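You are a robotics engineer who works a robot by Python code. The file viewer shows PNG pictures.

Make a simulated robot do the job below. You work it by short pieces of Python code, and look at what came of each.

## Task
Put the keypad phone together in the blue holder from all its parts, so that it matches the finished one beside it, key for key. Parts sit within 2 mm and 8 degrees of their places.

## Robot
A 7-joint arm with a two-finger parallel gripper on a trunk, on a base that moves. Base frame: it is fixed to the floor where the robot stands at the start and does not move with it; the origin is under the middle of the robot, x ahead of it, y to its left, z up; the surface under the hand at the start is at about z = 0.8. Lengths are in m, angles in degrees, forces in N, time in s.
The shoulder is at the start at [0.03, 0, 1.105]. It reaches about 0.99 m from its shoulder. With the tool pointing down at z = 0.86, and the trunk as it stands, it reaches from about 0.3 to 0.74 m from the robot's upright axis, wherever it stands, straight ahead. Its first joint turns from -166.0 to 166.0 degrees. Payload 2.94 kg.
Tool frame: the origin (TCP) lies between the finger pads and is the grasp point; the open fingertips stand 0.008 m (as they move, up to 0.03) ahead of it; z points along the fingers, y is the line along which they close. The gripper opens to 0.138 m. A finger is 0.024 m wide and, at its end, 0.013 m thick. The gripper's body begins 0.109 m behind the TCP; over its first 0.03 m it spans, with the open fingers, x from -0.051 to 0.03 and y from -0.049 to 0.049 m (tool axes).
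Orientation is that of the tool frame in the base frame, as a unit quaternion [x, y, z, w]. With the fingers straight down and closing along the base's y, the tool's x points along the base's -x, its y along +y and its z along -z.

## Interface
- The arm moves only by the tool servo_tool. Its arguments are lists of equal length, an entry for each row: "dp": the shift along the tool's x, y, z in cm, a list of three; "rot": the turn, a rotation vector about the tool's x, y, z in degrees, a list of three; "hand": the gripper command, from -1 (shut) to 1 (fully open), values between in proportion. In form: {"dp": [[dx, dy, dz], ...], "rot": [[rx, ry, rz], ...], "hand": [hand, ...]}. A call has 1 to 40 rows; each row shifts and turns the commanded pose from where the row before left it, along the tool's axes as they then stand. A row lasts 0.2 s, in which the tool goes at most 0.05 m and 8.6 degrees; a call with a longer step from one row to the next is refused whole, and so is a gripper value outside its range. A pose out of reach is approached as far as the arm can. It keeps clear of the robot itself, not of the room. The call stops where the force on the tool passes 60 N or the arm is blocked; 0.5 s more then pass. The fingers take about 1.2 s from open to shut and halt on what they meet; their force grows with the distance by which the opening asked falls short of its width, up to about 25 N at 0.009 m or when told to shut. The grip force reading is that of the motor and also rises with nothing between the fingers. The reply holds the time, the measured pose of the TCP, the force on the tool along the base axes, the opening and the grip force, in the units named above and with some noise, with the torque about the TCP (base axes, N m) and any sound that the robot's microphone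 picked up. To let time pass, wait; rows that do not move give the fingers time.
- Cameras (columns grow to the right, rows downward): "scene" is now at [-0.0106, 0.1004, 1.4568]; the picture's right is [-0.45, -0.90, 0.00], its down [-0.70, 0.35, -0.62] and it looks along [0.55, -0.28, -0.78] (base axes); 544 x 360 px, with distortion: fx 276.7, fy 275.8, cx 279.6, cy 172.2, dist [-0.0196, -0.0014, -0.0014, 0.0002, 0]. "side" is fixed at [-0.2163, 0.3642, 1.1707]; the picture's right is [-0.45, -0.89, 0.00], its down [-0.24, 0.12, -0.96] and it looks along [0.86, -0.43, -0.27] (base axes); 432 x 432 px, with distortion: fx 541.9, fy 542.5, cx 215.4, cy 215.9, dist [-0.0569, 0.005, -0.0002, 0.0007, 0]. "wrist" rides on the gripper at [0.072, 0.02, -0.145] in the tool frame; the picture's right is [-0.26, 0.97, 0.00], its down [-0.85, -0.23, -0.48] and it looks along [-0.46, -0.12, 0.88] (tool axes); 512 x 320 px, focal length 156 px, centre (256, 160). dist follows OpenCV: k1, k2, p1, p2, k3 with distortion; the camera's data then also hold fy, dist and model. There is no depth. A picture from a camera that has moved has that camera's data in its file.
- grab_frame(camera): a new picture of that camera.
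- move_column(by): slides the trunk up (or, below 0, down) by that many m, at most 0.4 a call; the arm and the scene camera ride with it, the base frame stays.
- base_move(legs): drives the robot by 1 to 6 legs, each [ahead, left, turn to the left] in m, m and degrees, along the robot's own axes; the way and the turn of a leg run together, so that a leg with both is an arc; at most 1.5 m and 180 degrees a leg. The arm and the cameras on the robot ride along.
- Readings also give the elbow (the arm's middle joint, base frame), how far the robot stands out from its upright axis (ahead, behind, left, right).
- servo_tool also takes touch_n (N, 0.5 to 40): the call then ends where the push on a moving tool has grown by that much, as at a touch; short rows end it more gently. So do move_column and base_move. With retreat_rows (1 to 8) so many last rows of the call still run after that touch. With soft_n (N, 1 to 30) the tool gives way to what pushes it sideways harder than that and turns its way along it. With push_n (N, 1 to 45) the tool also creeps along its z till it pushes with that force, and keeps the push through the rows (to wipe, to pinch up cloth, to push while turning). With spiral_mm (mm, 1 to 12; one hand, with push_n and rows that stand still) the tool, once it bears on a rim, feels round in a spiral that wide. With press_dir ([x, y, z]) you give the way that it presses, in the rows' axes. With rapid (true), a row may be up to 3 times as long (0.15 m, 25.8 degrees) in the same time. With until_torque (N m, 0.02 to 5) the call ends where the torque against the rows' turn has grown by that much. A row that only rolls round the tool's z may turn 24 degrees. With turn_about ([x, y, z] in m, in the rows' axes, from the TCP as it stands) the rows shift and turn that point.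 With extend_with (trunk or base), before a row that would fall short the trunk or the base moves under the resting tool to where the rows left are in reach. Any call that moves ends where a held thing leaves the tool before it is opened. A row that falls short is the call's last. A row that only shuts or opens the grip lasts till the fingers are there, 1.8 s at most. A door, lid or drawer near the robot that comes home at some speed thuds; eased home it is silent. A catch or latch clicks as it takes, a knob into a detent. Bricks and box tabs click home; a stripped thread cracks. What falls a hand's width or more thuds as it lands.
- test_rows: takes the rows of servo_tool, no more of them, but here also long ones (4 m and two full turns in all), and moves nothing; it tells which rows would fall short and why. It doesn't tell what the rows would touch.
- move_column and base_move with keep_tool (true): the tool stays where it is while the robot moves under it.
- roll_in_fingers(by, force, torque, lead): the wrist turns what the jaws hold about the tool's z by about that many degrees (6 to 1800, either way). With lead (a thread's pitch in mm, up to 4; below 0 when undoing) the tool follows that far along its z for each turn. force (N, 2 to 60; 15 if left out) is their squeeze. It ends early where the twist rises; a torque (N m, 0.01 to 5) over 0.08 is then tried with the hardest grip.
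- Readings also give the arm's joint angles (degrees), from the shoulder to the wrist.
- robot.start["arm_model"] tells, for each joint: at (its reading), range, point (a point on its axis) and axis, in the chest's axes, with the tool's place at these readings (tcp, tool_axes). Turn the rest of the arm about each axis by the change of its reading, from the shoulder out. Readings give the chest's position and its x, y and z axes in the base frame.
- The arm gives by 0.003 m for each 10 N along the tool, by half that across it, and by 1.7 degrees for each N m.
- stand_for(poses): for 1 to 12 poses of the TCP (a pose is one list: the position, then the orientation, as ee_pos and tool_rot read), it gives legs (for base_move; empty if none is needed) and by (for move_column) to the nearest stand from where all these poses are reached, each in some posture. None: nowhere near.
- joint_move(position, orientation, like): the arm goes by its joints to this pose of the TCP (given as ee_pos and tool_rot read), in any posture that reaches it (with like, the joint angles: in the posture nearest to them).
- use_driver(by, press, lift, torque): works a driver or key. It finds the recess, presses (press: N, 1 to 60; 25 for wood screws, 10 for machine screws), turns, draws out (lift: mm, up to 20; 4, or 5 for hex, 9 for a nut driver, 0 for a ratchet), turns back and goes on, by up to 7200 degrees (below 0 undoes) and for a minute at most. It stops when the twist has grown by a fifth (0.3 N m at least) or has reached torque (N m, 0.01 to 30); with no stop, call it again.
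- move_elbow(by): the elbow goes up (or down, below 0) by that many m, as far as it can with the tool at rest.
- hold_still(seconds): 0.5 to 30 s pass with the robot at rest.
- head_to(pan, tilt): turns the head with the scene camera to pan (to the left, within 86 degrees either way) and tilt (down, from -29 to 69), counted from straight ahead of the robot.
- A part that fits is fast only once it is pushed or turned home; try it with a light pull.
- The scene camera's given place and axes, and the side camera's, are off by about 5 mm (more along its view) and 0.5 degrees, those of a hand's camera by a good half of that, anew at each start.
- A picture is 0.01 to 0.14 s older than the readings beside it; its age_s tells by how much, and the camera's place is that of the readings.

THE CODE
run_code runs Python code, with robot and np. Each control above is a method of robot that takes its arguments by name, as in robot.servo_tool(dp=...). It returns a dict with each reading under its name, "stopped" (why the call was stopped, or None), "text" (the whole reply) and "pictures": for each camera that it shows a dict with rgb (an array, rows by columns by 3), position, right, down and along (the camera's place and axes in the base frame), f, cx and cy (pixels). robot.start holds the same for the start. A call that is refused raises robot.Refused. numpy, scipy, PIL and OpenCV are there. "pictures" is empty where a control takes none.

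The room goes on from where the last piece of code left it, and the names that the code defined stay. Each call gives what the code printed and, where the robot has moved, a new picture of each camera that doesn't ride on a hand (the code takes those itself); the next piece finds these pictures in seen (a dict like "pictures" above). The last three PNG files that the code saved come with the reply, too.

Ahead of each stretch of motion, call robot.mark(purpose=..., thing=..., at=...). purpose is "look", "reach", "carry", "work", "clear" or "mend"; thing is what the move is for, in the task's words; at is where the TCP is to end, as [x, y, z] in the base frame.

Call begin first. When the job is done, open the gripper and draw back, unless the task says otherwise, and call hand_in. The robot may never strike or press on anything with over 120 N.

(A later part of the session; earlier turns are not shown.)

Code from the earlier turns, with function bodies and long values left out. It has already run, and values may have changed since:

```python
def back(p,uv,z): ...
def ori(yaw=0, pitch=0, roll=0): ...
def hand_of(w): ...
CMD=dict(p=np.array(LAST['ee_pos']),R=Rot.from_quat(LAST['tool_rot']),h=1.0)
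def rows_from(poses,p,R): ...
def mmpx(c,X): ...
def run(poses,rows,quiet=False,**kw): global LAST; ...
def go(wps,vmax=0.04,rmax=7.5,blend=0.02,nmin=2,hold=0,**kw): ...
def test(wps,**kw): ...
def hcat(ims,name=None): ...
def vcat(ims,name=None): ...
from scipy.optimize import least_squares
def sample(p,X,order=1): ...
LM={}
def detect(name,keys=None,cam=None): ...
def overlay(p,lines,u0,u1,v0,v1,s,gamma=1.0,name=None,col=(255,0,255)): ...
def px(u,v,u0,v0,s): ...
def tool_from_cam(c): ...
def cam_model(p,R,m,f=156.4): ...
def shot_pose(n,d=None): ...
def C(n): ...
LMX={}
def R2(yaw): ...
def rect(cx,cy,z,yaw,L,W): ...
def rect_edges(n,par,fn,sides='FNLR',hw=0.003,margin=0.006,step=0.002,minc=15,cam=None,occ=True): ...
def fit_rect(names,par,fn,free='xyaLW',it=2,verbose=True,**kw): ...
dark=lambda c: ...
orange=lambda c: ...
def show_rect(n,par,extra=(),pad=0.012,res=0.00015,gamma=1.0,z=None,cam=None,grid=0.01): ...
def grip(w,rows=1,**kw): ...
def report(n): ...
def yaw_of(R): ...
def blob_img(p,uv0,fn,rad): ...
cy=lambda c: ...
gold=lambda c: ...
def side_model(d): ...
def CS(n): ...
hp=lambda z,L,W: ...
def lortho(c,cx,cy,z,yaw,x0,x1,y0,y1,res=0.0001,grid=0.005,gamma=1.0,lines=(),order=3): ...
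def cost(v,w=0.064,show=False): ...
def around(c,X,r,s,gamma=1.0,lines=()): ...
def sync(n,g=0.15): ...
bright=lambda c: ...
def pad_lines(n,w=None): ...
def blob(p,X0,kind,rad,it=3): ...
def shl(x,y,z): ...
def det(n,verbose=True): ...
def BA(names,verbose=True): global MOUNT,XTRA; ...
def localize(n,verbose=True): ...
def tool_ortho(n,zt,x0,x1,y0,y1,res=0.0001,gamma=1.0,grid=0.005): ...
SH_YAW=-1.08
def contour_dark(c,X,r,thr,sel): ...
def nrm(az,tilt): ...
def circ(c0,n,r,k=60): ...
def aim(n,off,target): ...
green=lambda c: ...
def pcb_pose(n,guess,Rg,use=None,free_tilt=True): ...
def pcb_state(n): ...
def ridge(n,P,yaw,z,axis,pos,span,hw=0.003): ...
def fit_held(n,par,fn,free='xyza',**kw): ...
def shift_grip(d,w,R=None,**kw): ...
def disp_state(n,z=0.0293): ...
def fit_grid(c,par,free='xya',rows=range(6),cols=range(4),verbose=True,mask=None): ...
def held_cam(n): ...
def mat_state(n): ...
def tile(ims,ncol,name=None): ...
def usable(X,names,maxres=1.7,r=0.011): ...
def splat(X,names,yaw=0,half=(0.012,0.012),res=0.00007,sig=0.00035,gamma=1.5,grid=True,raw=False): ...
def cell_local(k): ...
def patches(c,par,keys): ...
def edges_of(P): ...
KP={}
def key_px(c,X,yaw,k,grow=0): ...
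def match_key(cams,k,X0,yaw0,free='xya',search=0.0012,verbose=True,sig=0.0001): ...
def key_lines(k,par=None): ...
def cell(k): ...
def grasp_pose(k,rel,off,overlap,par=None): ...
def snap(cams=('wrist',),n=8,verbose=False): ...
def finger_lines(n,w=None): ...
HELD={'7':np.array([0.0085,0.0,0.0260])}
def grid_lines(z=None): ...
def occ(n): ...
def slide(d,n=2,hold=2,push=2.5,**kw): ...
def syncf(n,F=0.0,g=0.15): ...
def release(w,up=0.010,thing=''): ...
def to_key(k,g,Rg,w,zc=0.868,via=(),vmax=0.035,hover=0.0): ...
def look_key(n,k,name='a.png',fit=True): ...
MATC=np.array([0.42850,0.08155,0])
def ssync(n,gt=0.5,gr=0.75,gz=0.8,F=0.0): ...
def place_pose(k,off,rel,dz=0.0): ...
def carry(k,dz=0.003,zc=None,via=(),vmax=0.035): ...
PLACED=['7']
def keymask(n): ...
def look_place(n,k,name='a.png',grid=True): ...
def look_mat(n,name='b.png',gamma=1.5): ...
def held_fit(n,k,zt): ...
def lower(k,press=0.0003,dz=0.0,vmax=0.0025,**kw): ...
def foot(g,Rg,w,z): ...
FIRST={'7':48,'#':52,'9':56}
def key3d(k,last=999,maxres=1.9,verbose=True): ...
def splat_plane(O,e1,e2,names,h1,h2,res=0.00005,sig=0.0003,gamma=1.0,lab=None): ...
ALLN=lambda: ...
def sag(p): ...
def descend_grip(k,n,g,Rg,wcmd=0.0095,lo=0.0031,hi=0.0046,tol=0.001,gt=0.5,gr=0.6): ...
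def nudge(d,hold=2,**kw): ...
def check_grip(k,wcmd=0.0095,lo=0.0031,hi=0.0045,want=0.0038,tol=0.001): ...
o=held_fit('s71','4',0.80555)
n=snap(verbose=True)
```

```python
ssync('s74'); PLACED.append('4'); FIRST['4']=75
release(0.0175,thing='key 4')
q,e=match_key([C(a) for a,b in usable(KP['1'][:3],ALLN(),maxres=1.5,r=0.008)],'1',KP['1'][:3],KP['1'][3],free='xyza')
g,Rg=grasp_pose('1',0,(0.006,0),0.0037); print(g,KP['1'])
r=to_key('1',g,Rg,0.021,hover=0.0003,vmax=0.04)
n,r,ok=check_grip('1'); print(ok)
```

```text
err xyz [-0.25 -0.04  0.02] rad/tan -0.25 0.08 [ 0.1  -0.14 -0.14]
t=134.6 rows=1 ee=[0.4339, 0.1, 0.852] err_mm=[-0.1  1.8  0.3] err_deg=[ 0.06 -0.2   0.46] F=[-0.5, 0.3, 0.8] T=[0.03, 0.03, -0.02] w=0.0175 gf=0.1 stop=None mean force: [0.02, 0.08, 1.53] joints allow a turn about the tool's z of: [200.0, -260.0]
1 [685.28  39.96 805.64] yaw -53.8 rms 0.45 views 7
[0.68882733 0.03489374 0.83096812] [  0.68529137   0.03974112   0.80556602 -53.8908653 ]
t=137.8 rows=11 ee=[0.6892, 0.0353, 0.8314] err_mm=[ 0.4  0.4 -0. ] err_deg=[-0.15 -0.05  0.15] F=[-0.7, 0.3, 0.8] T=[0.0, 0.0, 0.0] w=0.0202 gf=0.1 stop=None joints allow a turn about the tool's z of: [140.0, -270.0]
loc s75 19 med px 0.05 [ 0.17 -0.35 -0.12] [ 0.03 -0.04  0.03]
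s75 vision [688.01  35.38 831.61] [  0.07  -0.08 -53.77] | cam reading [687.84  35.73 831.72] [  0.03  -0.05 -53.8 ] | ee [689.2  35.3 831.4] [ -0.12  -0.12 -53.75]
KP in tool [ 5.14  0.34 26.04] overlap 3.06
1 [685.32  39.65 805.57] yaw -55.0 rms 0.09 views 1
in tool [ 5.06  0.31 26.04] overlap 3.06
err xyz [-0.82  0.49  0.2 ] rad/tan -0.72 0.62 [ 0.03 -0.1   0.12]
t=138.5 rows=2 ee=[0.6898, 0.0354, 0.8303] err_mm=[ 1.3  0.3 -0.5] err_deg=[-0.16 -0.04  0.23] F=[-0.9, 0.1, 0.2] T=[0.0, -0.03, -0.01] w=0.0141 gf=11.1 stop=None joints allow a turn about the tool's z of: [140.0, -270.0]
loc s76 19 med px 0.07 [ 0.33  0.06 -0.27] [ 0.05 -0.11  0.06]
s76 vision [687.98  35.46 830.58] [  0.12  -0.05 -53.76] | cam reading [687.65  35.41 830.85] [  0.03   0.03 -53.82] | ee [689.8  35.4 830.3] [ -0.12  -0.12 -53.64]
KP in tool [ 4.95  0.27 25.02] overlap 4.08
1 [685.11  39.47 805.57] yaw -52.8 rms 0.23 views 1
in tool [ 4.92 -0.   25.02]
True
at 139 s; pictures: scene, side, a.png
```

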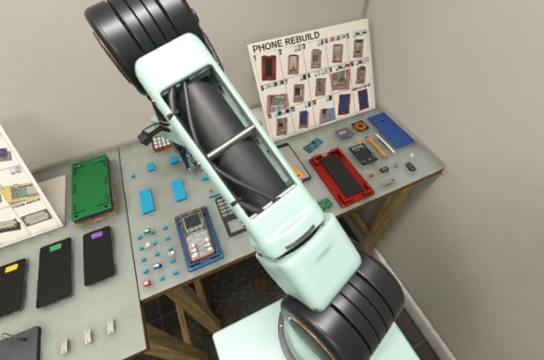

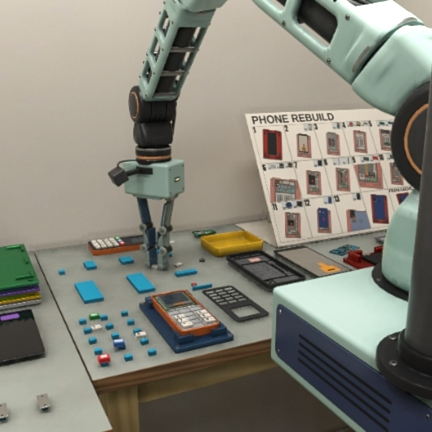

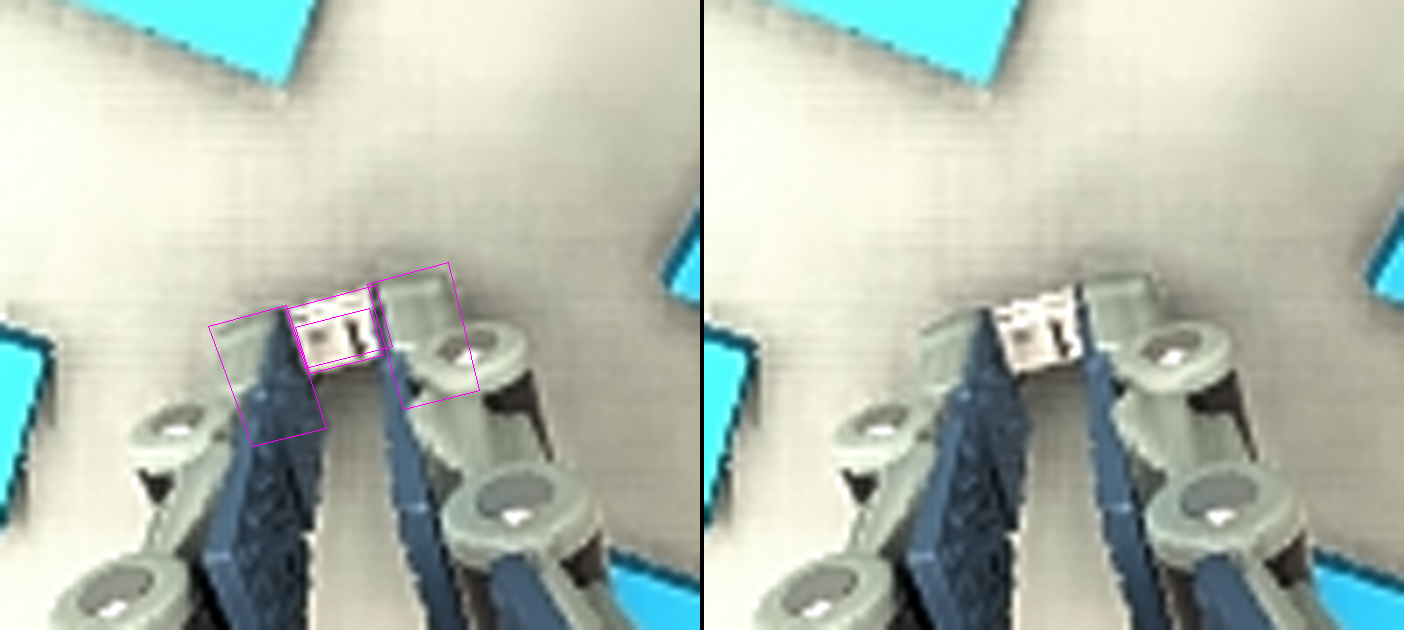

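```python
MATC[:2]=[0.42835,0.08138]
ssync('s76'); r=carry('1',dz=0.003,vmax=0.042); n=snap(verbose=True); look_place(n,'1','b.png')
```

```text
err xyz [-0.49  0.41 -0.26] rad/tan -0.41 0.49 [ 0.08 -0.08  0.12]
t=141.2 rows=11 ee=[0.4469, 0.0981, 0.8574] err_mm=[0.7 0.2 1.7] err_deg=[ 0.    0.   -0.07] F=[-0.5, 0.0, -1.0] T=[0.02, 0.01, -0.01] w=0.0141 gf=10.7 stop=None joints allow a turn about the tool's z of: [200.0, -260.0]
loc s77 13 med px 0.04 [ 0.36  0.75 -0.29] [ 0.03  0.04 -0.02]
s77 vision [446.59  97.77 856.32] [ 0.06  0.11 -1.11] | cam reading [446.24  97.02 856.6 ] [ 0.04  0.07 -1.1 ] | ee [446.9  98.1 857.4] [ 0.    0.   -1.15]
grid [436.65 517.4  821.7 ] -1.08 n 2 0 mad 0.23
   7 [ 0.06 -0.57] -2.7 0.17;   # [-0.21 -0.22] -4.0 0.34;   9 [ 0.18 -0.1 ] -2.1 0.35;   6 [ 0.02 -0.33] 0.4 0.28;   * [-0.13 -0.45] 2.7 0.1;   4 [-0.34 -0.43] -0.8 0.3;
held 1 fit in tool [ 4.91 -0.01 25.02] yaw 0.1 rms 0.29 | model minus cell [ 0.38 -0.15  3.51]
at 141 s; pictures: scene, side, b.png
```

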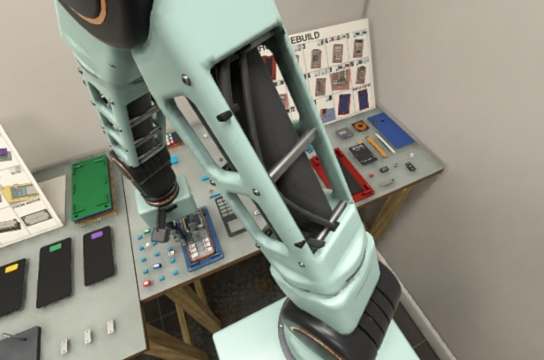

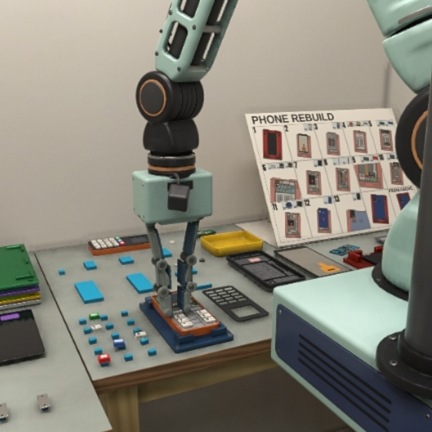

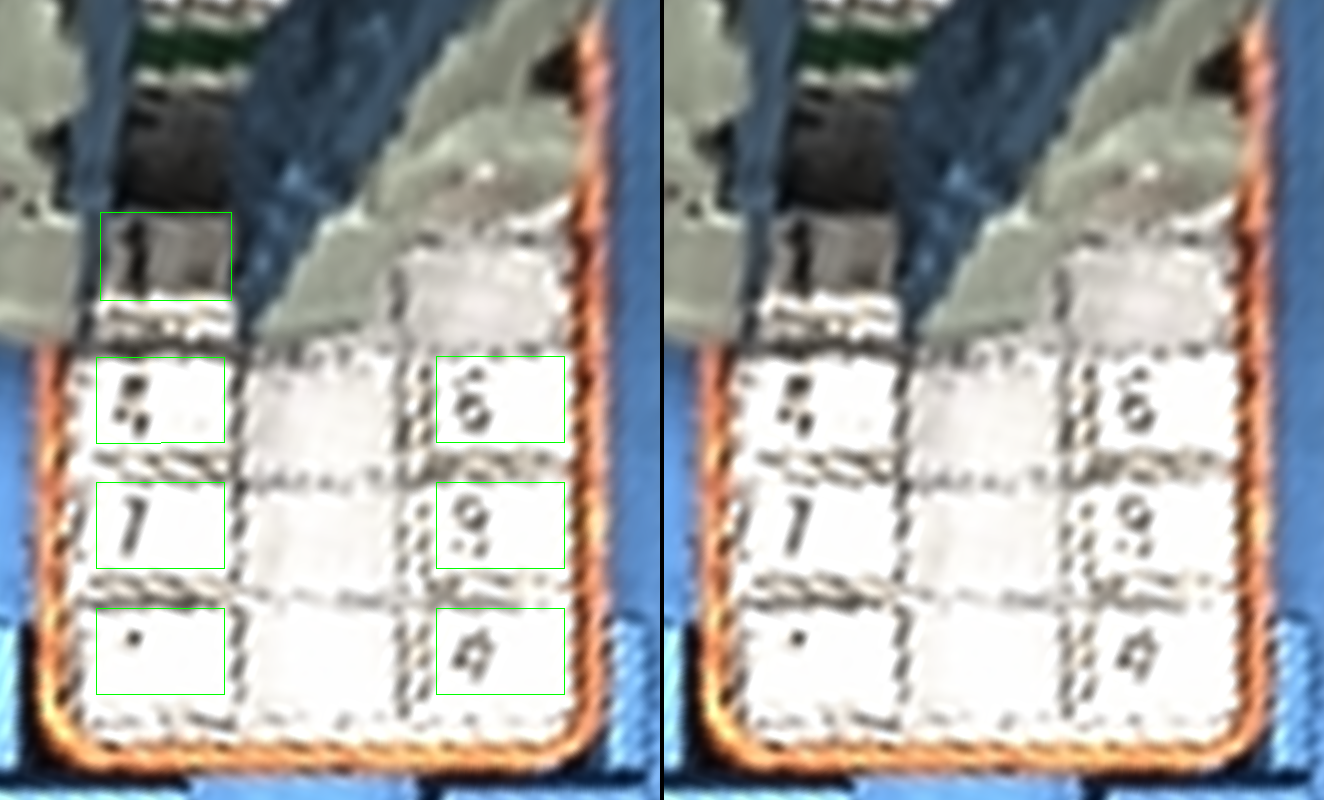

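```python
KTOP=0.8273
def mat_from_keys(n,update=True,skip=('9',)):
    c=C(n); D=[]
    for kk in PLACED:
        X=np.r_[cell(kk)[:2],KTOP]
        if usable(X,[n],r=0.006):
            q,e=match_key([c],kk,X,SH_YAW,free='xy',verbose=False,search=0.0009); print(kk,((q[:2]-X[:2])*1000).round(2),round(e,2),end='; ')
            if kk not in skip and e<0.55: D.append(q[:2]-X[:2])
    if len(D)>=2:
        d=0.5*(np.median(D,0)+np.mean(D,0)); print('\nmat shift',(d*1000).round(2),len(D))
        if update: MATC[:2]+=d
def look_place(n,k,name='a.png',update=True):
    p,R=shot_pose(n); c=C(n); X=p+R.apply(HELD[k]); mat_from_keys(n,update)
    q,e=match_key([c],k,X,SH_YAW,free='xy',verbose=False,search=0.0009)
    print('held',k,'fit in tool',(R.inv().apply(q[:3]-p)*1000).round(2),'rms',round(e,2),'| model minus cell',((X-cell(k)-[0,0,KTOP])*1000).round(2))
    L=[rect(*cell(kk)[:2],KTOP,SH_YAW,0.0086,0.0128) for kk in PLACED if kk!=k]+[rect(*X,SH_YAW,0.0086,0.0128)]
    hcat([lortho(c,MATC[0],MATC[1],KTOP,SH_YAW,-0.04,0.04,-0.033,0.033,res=0.0001,grid=0,gamma=1.3,lines=L),lortho(c,MATC[0],MATC[1],KTOP,SH_YAW,-0.04,0.04,-0.033,0.033,res=0.0001,grid=0,gamma=1.3)]).save(name)
HELD['1'][1]=0.0
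mat_from_keys('s77'); print(MATC)
ssync('s77',gt=0.5,gr=0.5)
r=lower('1',press=0.0003)
n=snap(verbose=True); look_place(n,'1')
```

```text
7 [ 0.26 -0.65] 0.17; # [-0.02 -0.34] 0.37; 9 [ 0.36 -0.22] 0.36; 6 [ 0.13 -0.47] 0.28; * [-0.25 -0.45] 0.1; 4 [-0.25 -0.5 ] 0.29; 
mat shift [-0.02 -0.48] 5
[0.42832675 0.08090358 0.        ]
err xyz [ 0.42 -0.18  0.63] rad/tan 0.3 -0.35 [ 0.07  0.11 -0.03]
t=142.3 rows=5 ee=[0.4476, 0.0972, 0.8527] err_mm=[ 1.5 -0.4  0.7] err_deg=[-0.01 -0.02 -0.06] F=[-0.7, 0.3, 3.0] T=[-0.02, -0.01, -0.01] w=0.0141 gf=10.6 stop=None mean force: [-0.55, 0.73, 2.93] joints allow a turn about the tool's z of: [200.0, -260.0]
loc s78 13 med px 0.07 [-0.21  0.38 -0.82] [-0.01  0.06  0.02]
s78 vision [446.35  97.63 852.04] [ 0.06  0.15 -1.12] | cam reading [446.55  97.25 852.86] [ 0.07  0.09 -1.14] | ee [447.6  97.2 852.7] [ 0.    0.   -1.15]
7 [ 0.12 -0.09] 0.16; # [0.02 0.18] 0.44; 9 [0.01 0.36] 0.25; 6 [0.07 0.05] 0.28; * [-0.24  0.02] 0.18; 4 [-0.02  0.02] 0.21; 
mat shift [0.   0.03] 5
held 1 fit in tool [ 4.96  0.01 25.02] rms 0.33 | model minus cell [ 0.13  0.06 -0.27]
at 142 s; pictures: scene, side, a.png
```

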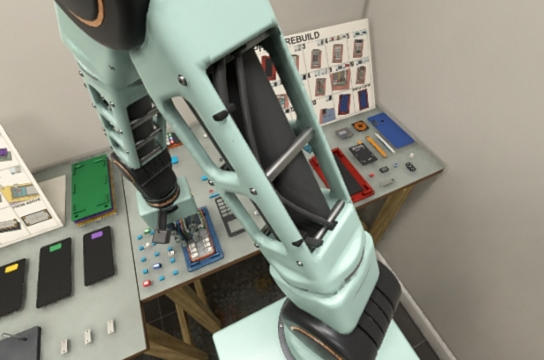

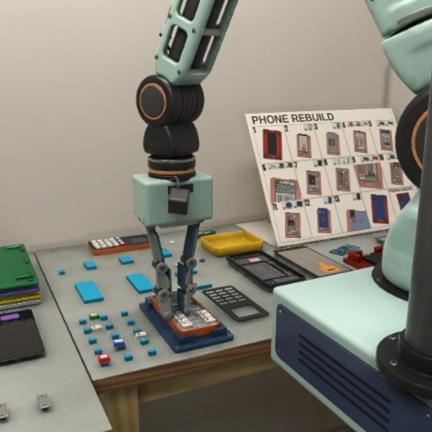

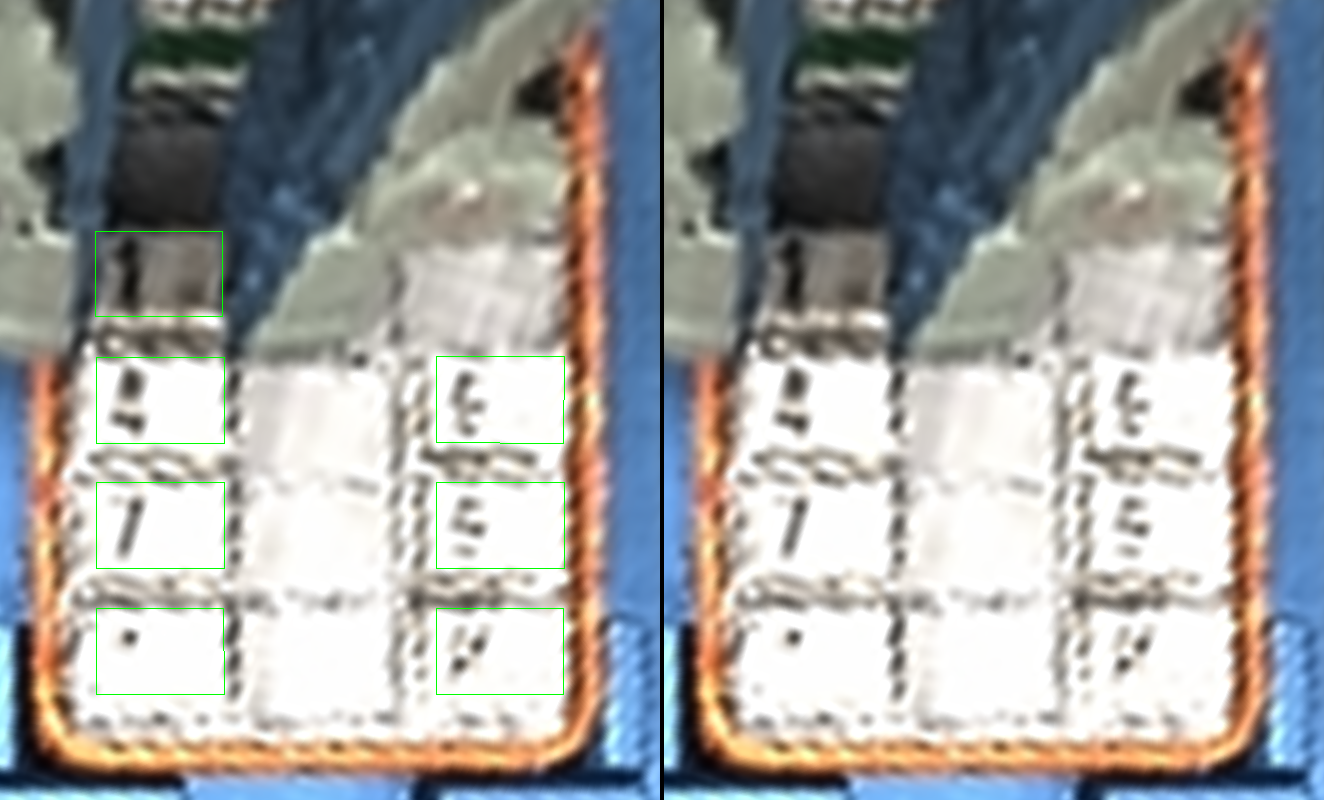

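```python
KTOP=0.8272
def release(w,up=0.010,thing='',ease=0.0):
    p0=CMD['p'].copy(); robot.mark(purpose='clear',thing=thing,at=(p0+[0,0,up]).tolist())
    if not ease: return grip(w)
    poses=[(p0+[0,0,ease],CMD['R'],hand_of(w))]*2
    return run(poses,rows_from(poses,CMD['p'],CMD['R']),quiet=True)
ssync('s78',F=2.9*0.6); PLACED.append('1'); FIRST['1']=79
release(0.0175,thing='key 1',ease=0.0012)
g,Rg=grasp_pose('CALL',0,(0.0075,0),0.0038); print(g,KP['CALL'])
r=to_key('CALL',g,Rg,0.020,hover=0.0065,vmax=0.035)
n=snap(verbose=True); look_key(n,'CALL'); look_mat(n)
hcat([lortho(C(m),0.535,0.195,0.8057,0,-0.025,0.025,-0.03,0.03,res=0.0001,gamma=1.3,lines=foot(g,Rg,0.020,0.8057)+[rect(*KP['CALL'],0.0086,0.0128)]) for m in(n,'s48')]).save('c.png')
```

```text
err xyz [ 0.2   0.06 -0.85] rad/tan 0.2 -0.03 [ 0.05  0.13 -0.04]
t=142.8 rows=2 ee=[0.4476, 0.0968, 0.8528] err_mm=[ 1.4 -0.8  0.2] err_deg=[-0.13 -0.04 -0.05] F=[0.7, -0.2, 0.1] T=[0.01, 0.0, 0.05] w=0.0171 gf=0.0 stop=None joints allow a turn about the tool's z of: [200.0, -260.0]
[0.53980974 0.1950455  0.8308021 ] [ 0.53230979  0.19507313  0.8055     -0.21110928]
t=144.9 rows=8 ee=[0.5415, 0.1954, 0.8378] err_mm=[1.7 0.4 0.1] err_deg=[ 0.11 -0.   -0.13] F=[-0.4, -0.5, -0.7] T=[0.02, -0.03, 0.01] w=0.0192 gf=0.1 stop=None joints allow a turn about the tool's z of: [190.0, -250.0]
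loc s79 23 med px 0.05 [-0.46  0.24  0.62] [ 0.03 -0.14  0.07]
s79 vision [539.83 195.05 837.94] [ 0.17  0.04 -0.37] | cam reading [540.29 194.81 837.33] [ 0.14  0.18 -0.44] | ee [541.5 195.4 837.8] [ 0.11  0.   -0.34]
CALL [532.23 195.04 805.5 ] yaw -0.2 rms 0.17 views 1
KP in tool [ 7.49 -0.12 32.45] overlap -3.34
grid [428.44  81.41 821.7 ] -1.04 n 4 6 mad 0.07
   7 [-0.21 -0.63] -0.7 0.23;   # [-0.33 -0.13] 0.1 0.43;   9 [-0.3  0. ] -1.1 0.35;   6 [-0.28 -0.23] 0.5 0.24;   * [ 0.47 -0.72] 14.8 0.37;   4 [-0.49 -0.37] -0.3 0.33;   1 [-0.27 -0.3 ] -1.5 0.1;
at 145 s; pictures: scene, side, a.png, b.png, c.png
```

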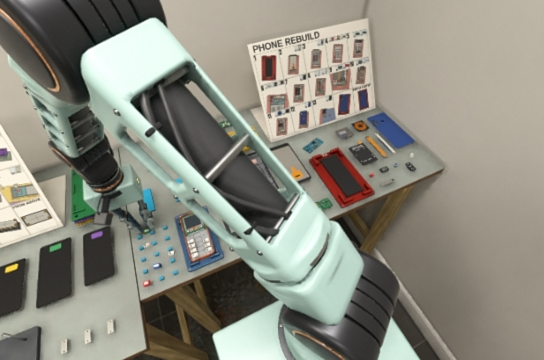

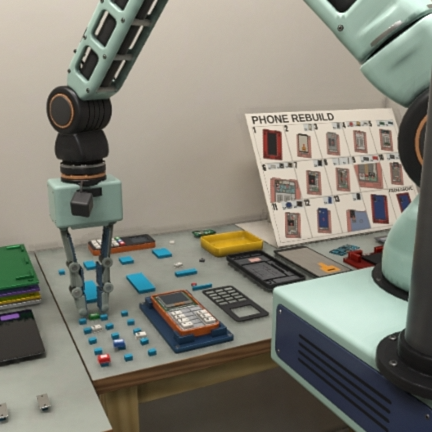

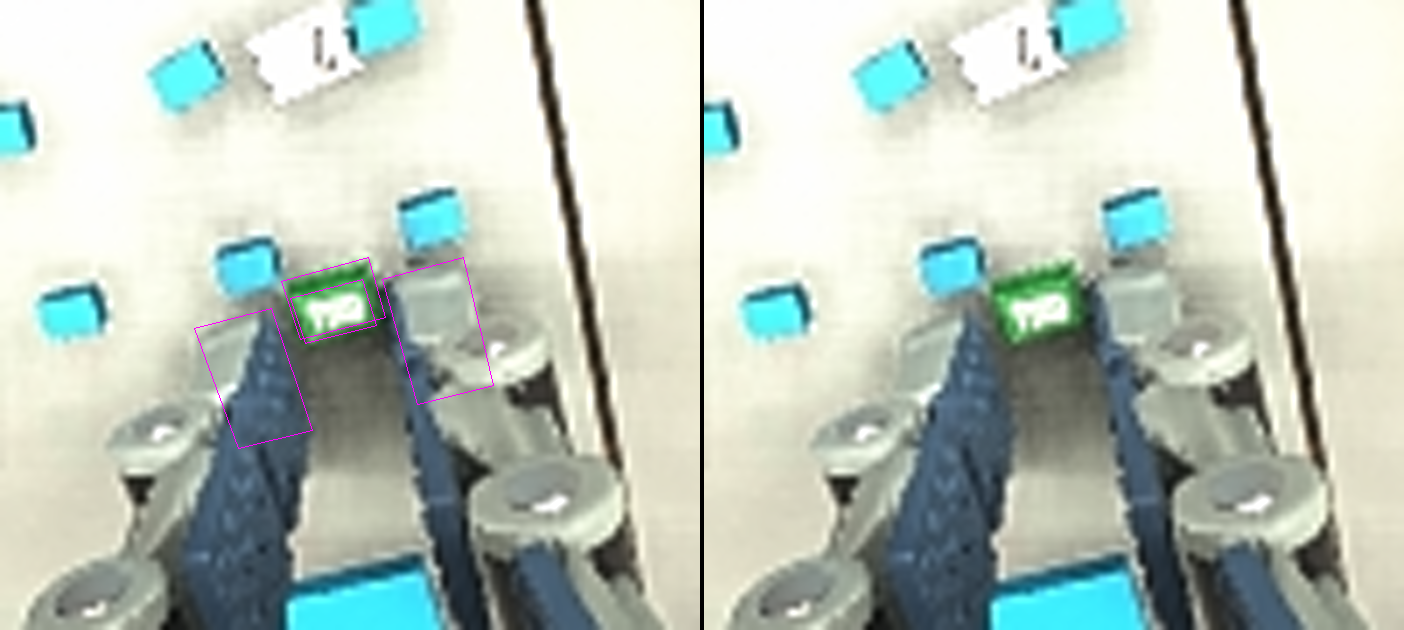

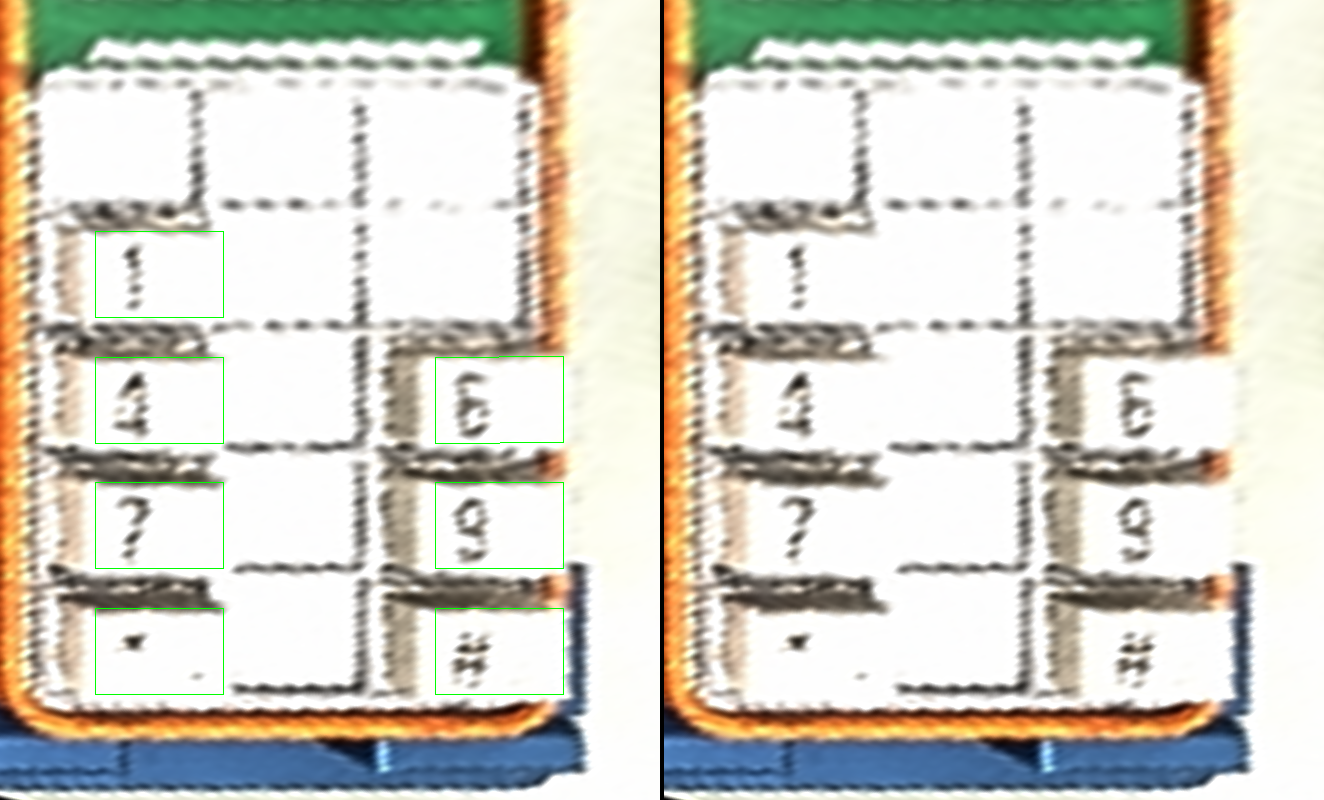

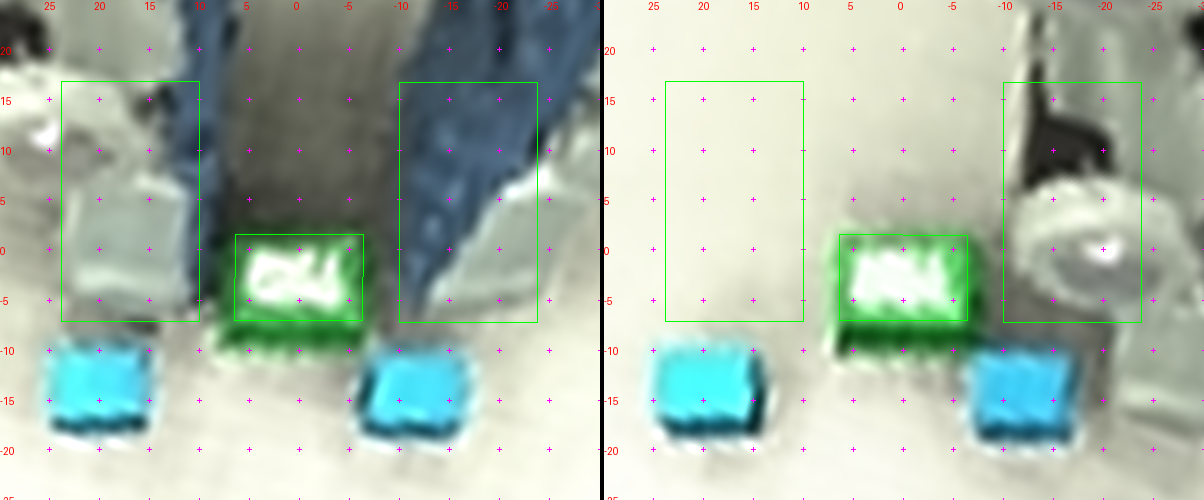

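```python
cams=[C(a) for a in('s79','s48','s49')]
qa,ea=match_key(cams,'CALL',KP['CALL'][:3],0); qb,eb=match_key(cams,'CALL',KP['CALL'][:3],180)
if ea<eb*0.8:
    KP['CALL'][:2]=qa[:2]
    g,Rg=grasp_pose('CALL',0,(0.007,0),0.0039)
    n,r,ok=descend_grip('CALL','s79',g,Rg); print(ok)
```

```text
CALL [532.26 195.06 805.5 ] yaw -0.1 rms 0.26 views 3
CALL [532.16 196.09 805.5 ] yaw 177.3 rms 0.45 views 3
err xyz [0.02 0.   0.26] rad/tan 0.02 -0.01 [ 0.17  0.04 -0.16]
t=146.0 rows=4 ee=[0.5406, 0.1958, 0.8295] err_mm=[ 1.3  0.8 -1.2] err_deg=[0.09 0.11 0.19] F=[0.4, 0.8, -0.2] T=[-0.02, -0.04, 0.02] w=0.0192 gf=0.1 stop=None joints allow a turn about the tool's z of: [190.0, -250.0]
loc s80 23 med px 0.06 [-0.31 -0.25 -0.03] [-0.   -0.15  0.1 ]
s80 vision [538.99 195.33 830.59] [0.21 0.02 0.13] | cam reading [539.3  195.58 830.62] [0.21 0.16 0.03] | ee [540.6 195.8 829.5] [0.11 0.11 0.11]
KP in tool [ 6.72 -0.35 25.09] overlap 4.01
t=146.6 rows=1 ee=[0.54, 0.1944, 0.8305] err_mm=[ 0.7 -0.6 -0.2] err_deg=[0.09 0.11 0.19] F=[0.3, -0.9, 0.2] T=[-0.02, -0.03, 0.02] w=0.0139 gf=12.3 stop=None mean force: [0.08, -0.01, -0.1] joints allow a turn about the tool's z of: [190.0, -250.0]
loc s81 23 med px 0.06 [-0.69 -0.57 -0.46] [-0.05 -0.16 -0.02]
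s81 vision [538.51 194.64 830.29] [0.19 0.06 0.13] | cam reading [539.21 195.21 830.75] [0.24 0.22 0.16] | ee [540.  194.4 830.5] [0.11 0.11 0.11]
KP in tool [ 6.23  0.35 24.8 ] overlap 4.31
CALL [532.35 194.78 805.5 ] yaw -0.5 rms 0.27 views 1
in tool [ 6.14  0.07 24.8 ]
True
at 147 s; pictures: scene, side, a.png
```

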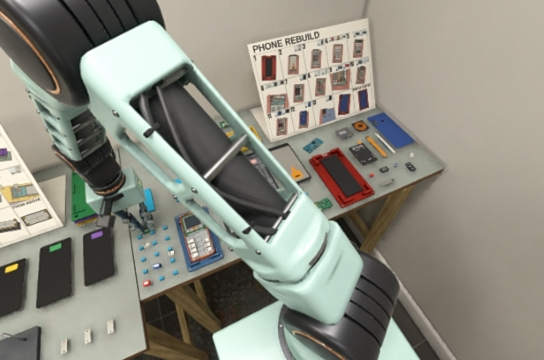

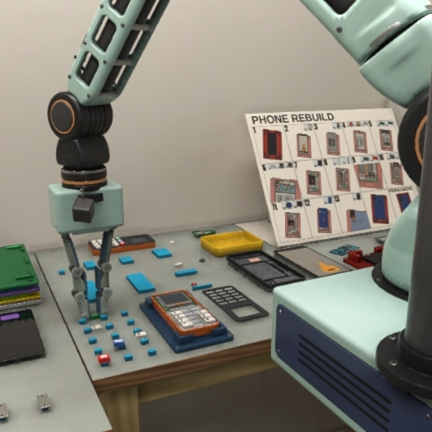

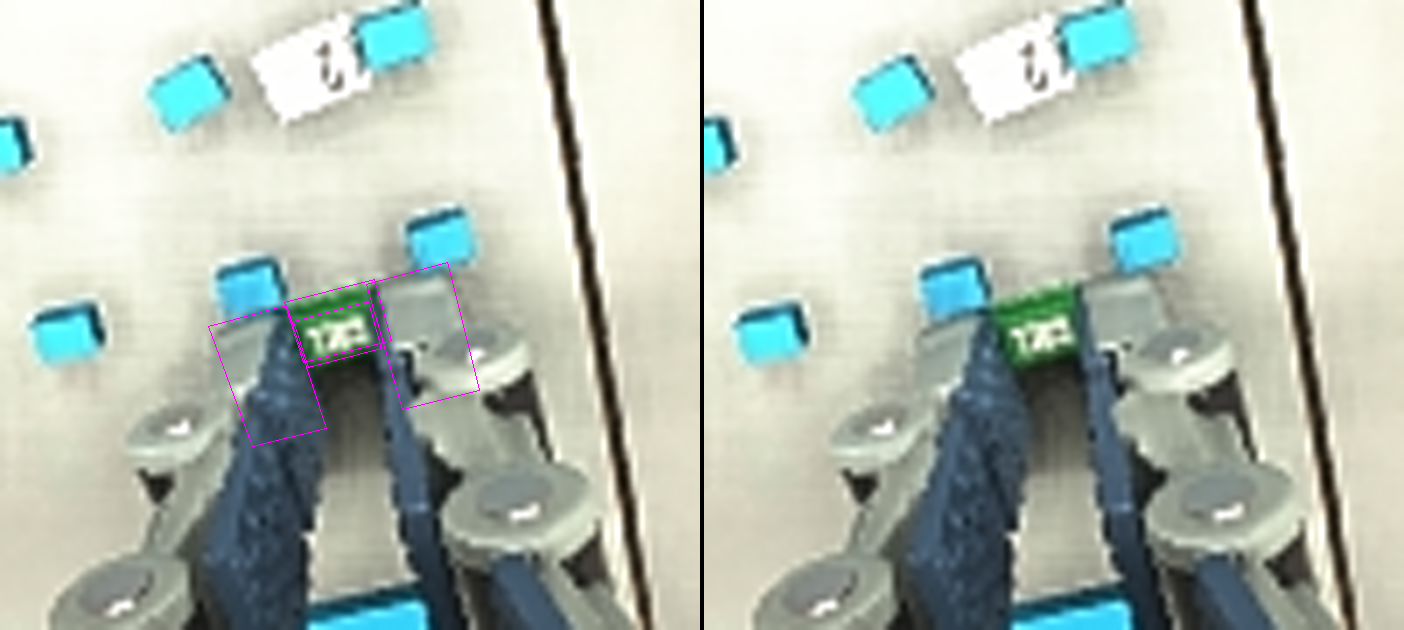

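```python
HELD['CALL'][1]=0.00005
ssync('s81'); r=carry('CALL',dz=0.0032,vmax=0.035); n=snap(verbose=True); look_place(n,'CALL','b.png')
```

```text
err xyz [-0.75 -0.39 -0.41] rad/tan -0.84 0.05 [0.16 0.05 0.21]
t=148.7 rows=8 ee=[0.4612, 0.0989, 0.8563] err_mm=[1.2 1.6 1.5] err_deg=[-0.34  0.    0.16] F=[-0.6, -0.5, 0.2] T=[-0.01, -0.04, -0.01] w=0.0139 gf=12.2 stop=None joints allow a turn about the tool's z of: [200.0, -260.0]
loc s82 17 med px 0.03 [-0.82  0.11  0.34] [-0.04  0.07  0.09]
s82 vision [460.68  98.24 855.47] [-0.17  0.16 -0.89] | cam reading [461.5   98.13 855.13] [-0.13  0.1  -0.99] | ee [461.2  98.9 856.3] [-0.34  0.   -0.92]
7 [ 0.05 -0.68] 0.24; # [ 0.01 -0.09] 0.45; 9 [ 0.13 -0.03] 0.27; 6 [ 0.06 -0.09] 0.32; * [-0.23 -0.49] 0.35; 4 [ 0.03 -0.29] 0.33; 1 [-0.09 -0.13] 0.23; 
mat shift [-0.   -0.25] 6
held CALL fit in tool [ 6.13  0.07 24.8 ] rms 0.26 | model minus cell [0.65 1.11 3.49]
at 149 s; pictures: scene, side, b.png
```

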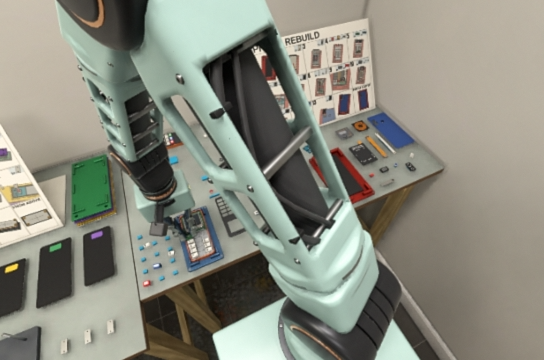

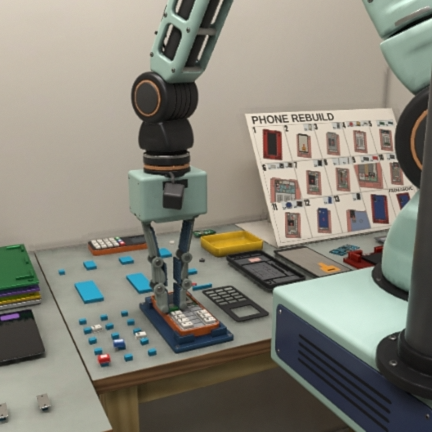

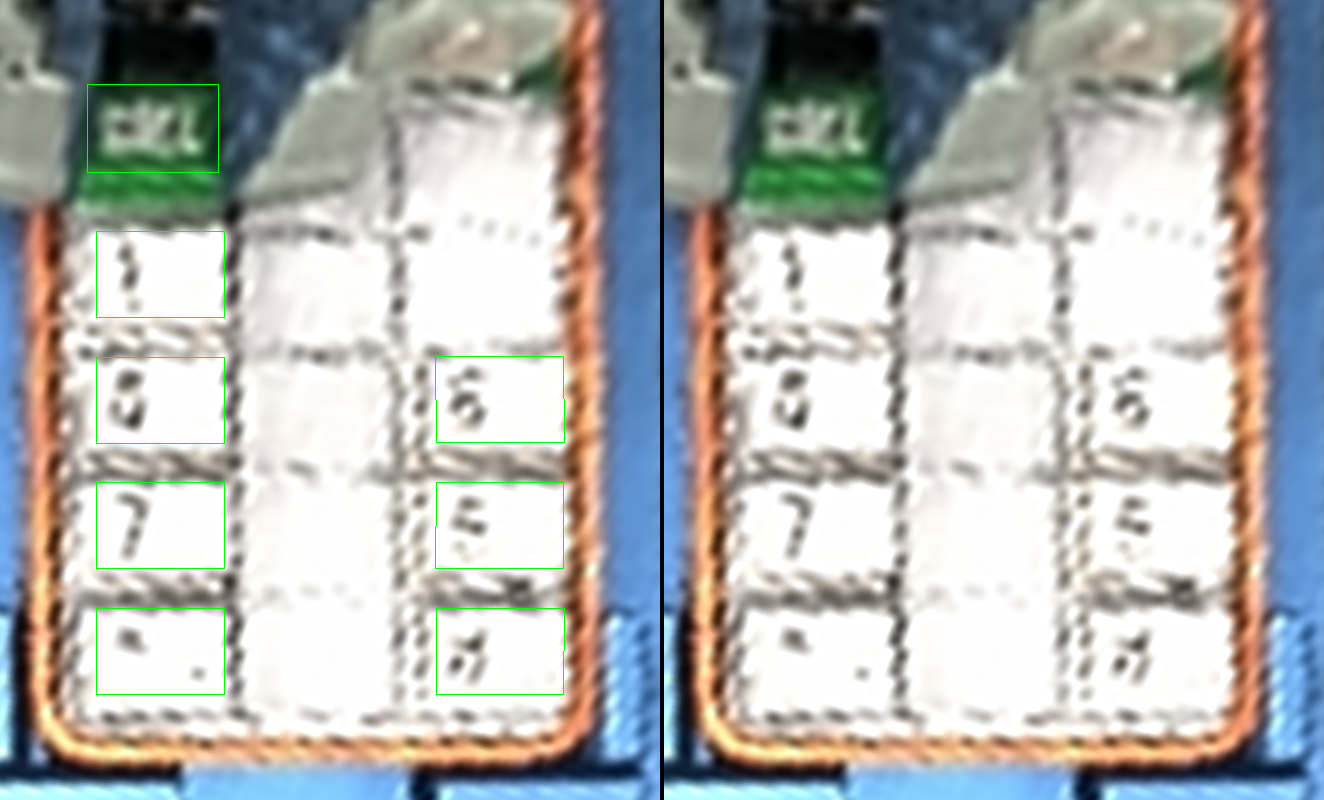

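```python
MYAW=-1.08; KOFF={'7':np.array([0.1,-0.15])*1e-3,'#':np.array([0,0.17])*1e-3,'9':np.array([0.15,0.3])*1e-3,'*':np.array([-0.2,0])*1e-3}
def cell(k): return np.r_[MATC[:2],0]+R2(MYAW)@cell_local(k)
def mat_from_keys(n,update=True,skip=()):
    global MYAW
    c=C(n); A=[];b=[];Q={}
    for kk in PLACED:
        X=np.r_[cell(kk)[:2],KTOP]
        if usable(X,[n],r=0.006):
            q,e=match_key([c],kk,X,MYAW,free='xy',verbose=False,search=0.0009); Q[kk]=(q[:2]-X[:2],e)
            if kk not in skip and e<0.6:
                d=(q[:2]-X[:2]-KOFF.get(kk,0))*1000; L=(X[:2]-MATC[:2])*1000; A+=[[1,0,-L[1]*np.pi/180],[0,1,L[0]*np.pi/180]]; b+=list(d)
    x=np.zeros(3)
    if len(b)>=4:
        A=np.array(A); b=np.array(b); x=least_squares(lambda x:np.r_[(A@x-b)/0.13,x/[0.5,0.5,0.3]],np.zeros(3),loss='soft_l1').x
        if update: MATC[:2]+=x[:2]/1000; MYAW+=x[2]
    for kk,(d,e) in Q.items():
        L=(cell(kk)[:2]-MATC[:2])*1000; print(kk,(d*1000-x[:2]-x[2]*np.pi/180*np.array([-L[1],L[0]])).round(2),round(e,2),end='; ')
    print('\nmat shift',x.round(2),'now',(MATC[:2]*1000).round(2),round(MYAW,2))
def place_pose(k,off,rel,dz=0.0):
    R=ori(MYAW+rel); top=cell(k)+[0,0,KTOP+dz]; return top-R.apply(off),R
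mat_from_keys('s82')
ssync('s82',gt=0.5,gr=0.55)
r=lower('CALL',press=0.0)
n=snap(verbose=True); look_place(n,'CALL')
```

```text
7 [ 0.14 -0.41] 0.24; # [-0.02  0.25] 0.45; 9 [0.1  0.27] 0.27; 6 [0.02 0.17] 0.32; * [-0.14 -0.15] 0.35; 4 [-0.19  0.01] 0.33; 1 [0.07 0.07] 0.24; 
mat shift [-0.02 -0.01  0.19] now [428.31  80.67] -0.89
err xyz [0.72 0.95 0.62] rad/tan 1.05 0.56 [-0.17  0.16  0.19]
t=149.8 rows=5 ee=[0.4601, 0.0966, 0.8527] err_mm=[ 0.2 -0.5  0.7] err_deg=[-0.32 -0.02  0.14] F=[-0.5, 0.3, 0.2] T=[0.01, 0.03, 0.01] w=0.0139 gf=12.2 stop=None mean force: [0.06, -0.15, 0.85] joints allow a turn about the tool's z of: [200.0, -260.0]
loc s83 17 med px 0.05 [-0.67  0.76 -1.03] [0.1  0.06 0.12]
s83 vision [459.71  97.07 852.85] [-0.19  0.24 -0.89] | cam reading [460.38  96.31 853.88] [-0.28  0.18 -1.01] | ee [460.1  96.6 852.7] [-0.34  0.   -0.92]
7 [ 0.09 -0.38] 0.38; # [-0.03  0.14] 0.38; 9 [0.08 0.23] 0.2; 6 [-0.01  0.16] 0.24; * [-0.17  0.16] 0.28; 4 [-0.04 -0.1 ] 0.3; 1 [0.3  0.13] 0.07; 
mat shift [ 0.06  0.13 -0.19] now [428.37  80.8 ] -1.08
held CALL fit in tool [ 6.16  0.06 24.8 ] rms 0.27 | model minus cell [-0.39 -0.19  0.88]
at 150 s; pictures: scene, side, a.png
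```

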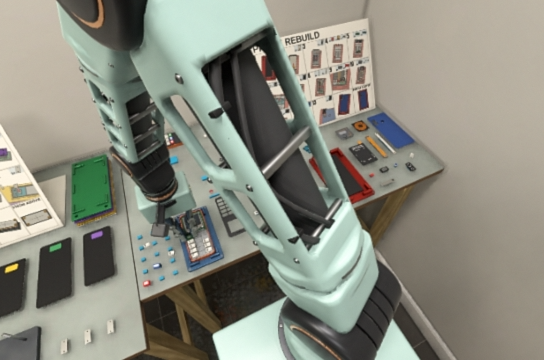

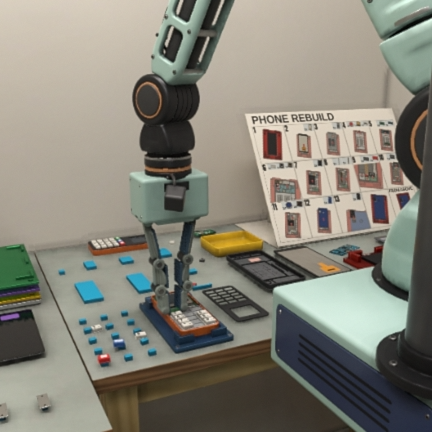

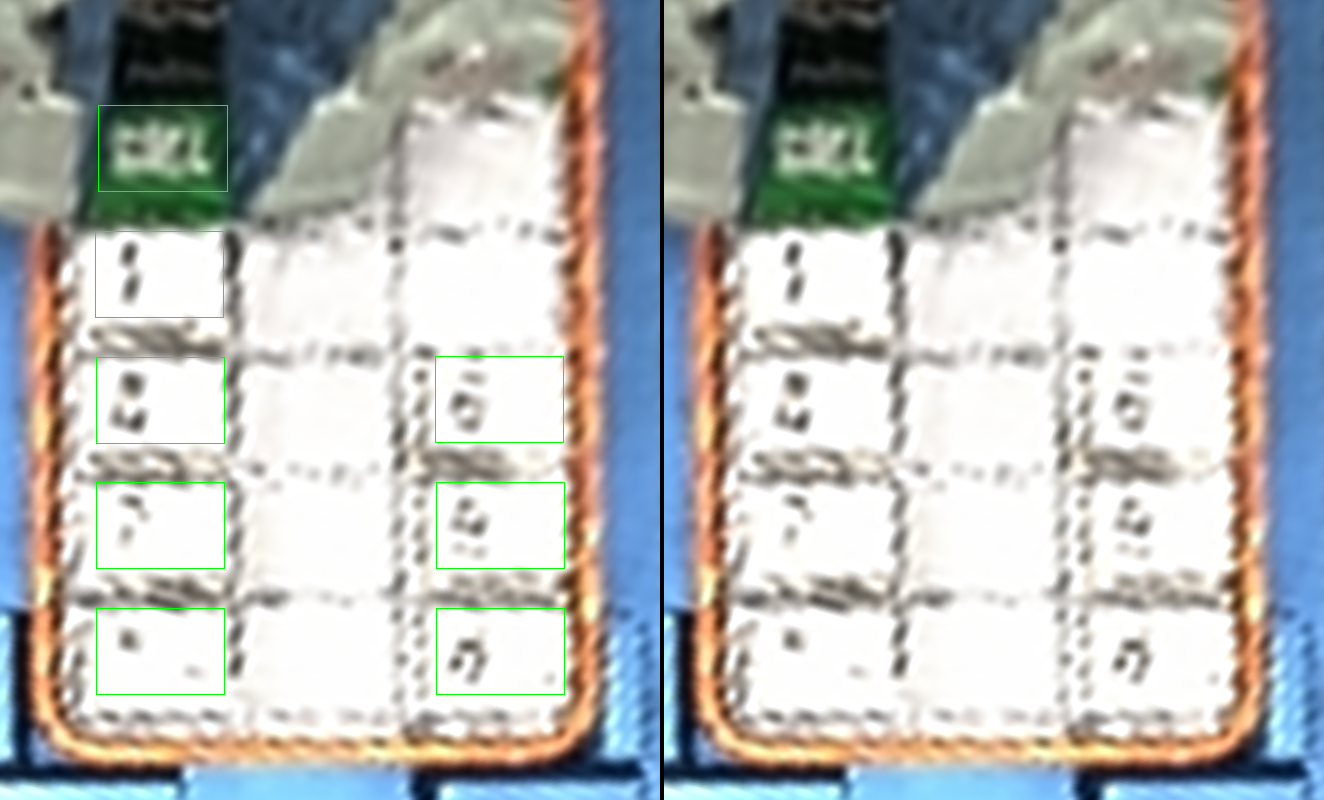

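```python
ssync('s83')
r=nudge([0.0003,0.0001,-0.0007])
n=snap(verbose=True); look_place(n,'CALL')
```

```text
err xyz [-0.17 -0.06  0.86] rad/tan -0.18 0.02 [-0.16  0.21  0.16]
t=150.5 rows=3 ee=[0.4601, 0.0966, 0.8521] err_mm=[-0.  -0.6  0.2] err_deg=[-0.29 -0.05  0.11] F=[0.2, 0.1, 1.2] T=[0.01, 0.02, 0.02] w=0.0139 gf=11.8 stop=None mean force: [0.27, 0.39, 0.7] joints allow a turn about the tool's z of: [200.0, -260.0]
loc s84 17 med px 0.06 [-0.41  0.57 -0.93] [0.02 0.06 0.09]
s84 vision [459.69  96.98 852.17] [-0.16  0.19 -0.88] | cam reading [460.1   96.42 853.1 ] [-0.18  0.14 -0.97] | ee [460.1  96.6 852.1] [-0.34  0.   -0.92]
7 [-0.1  -0.33] 0.44; # [0.01 0.19] 0.25; 9 [0.13 0.15] 0.26; 6 [-0.01  0.11] 0.21; * [-0.08  0.16] 0.15; 4 [-0.09 -0.08] 0.27; 1 [0.23 0.07] 0.19; 
mat shift [-0.09 -0.1  -0.02] now [428.28  80.7 ] -1.09
held CALL fit in tool [ 6.15  0.06 24.8 ] rms 0.28 | model minus cell [-0.31 -0.16  0.19]
at 151 s; pictures: scene, side, a.png
```

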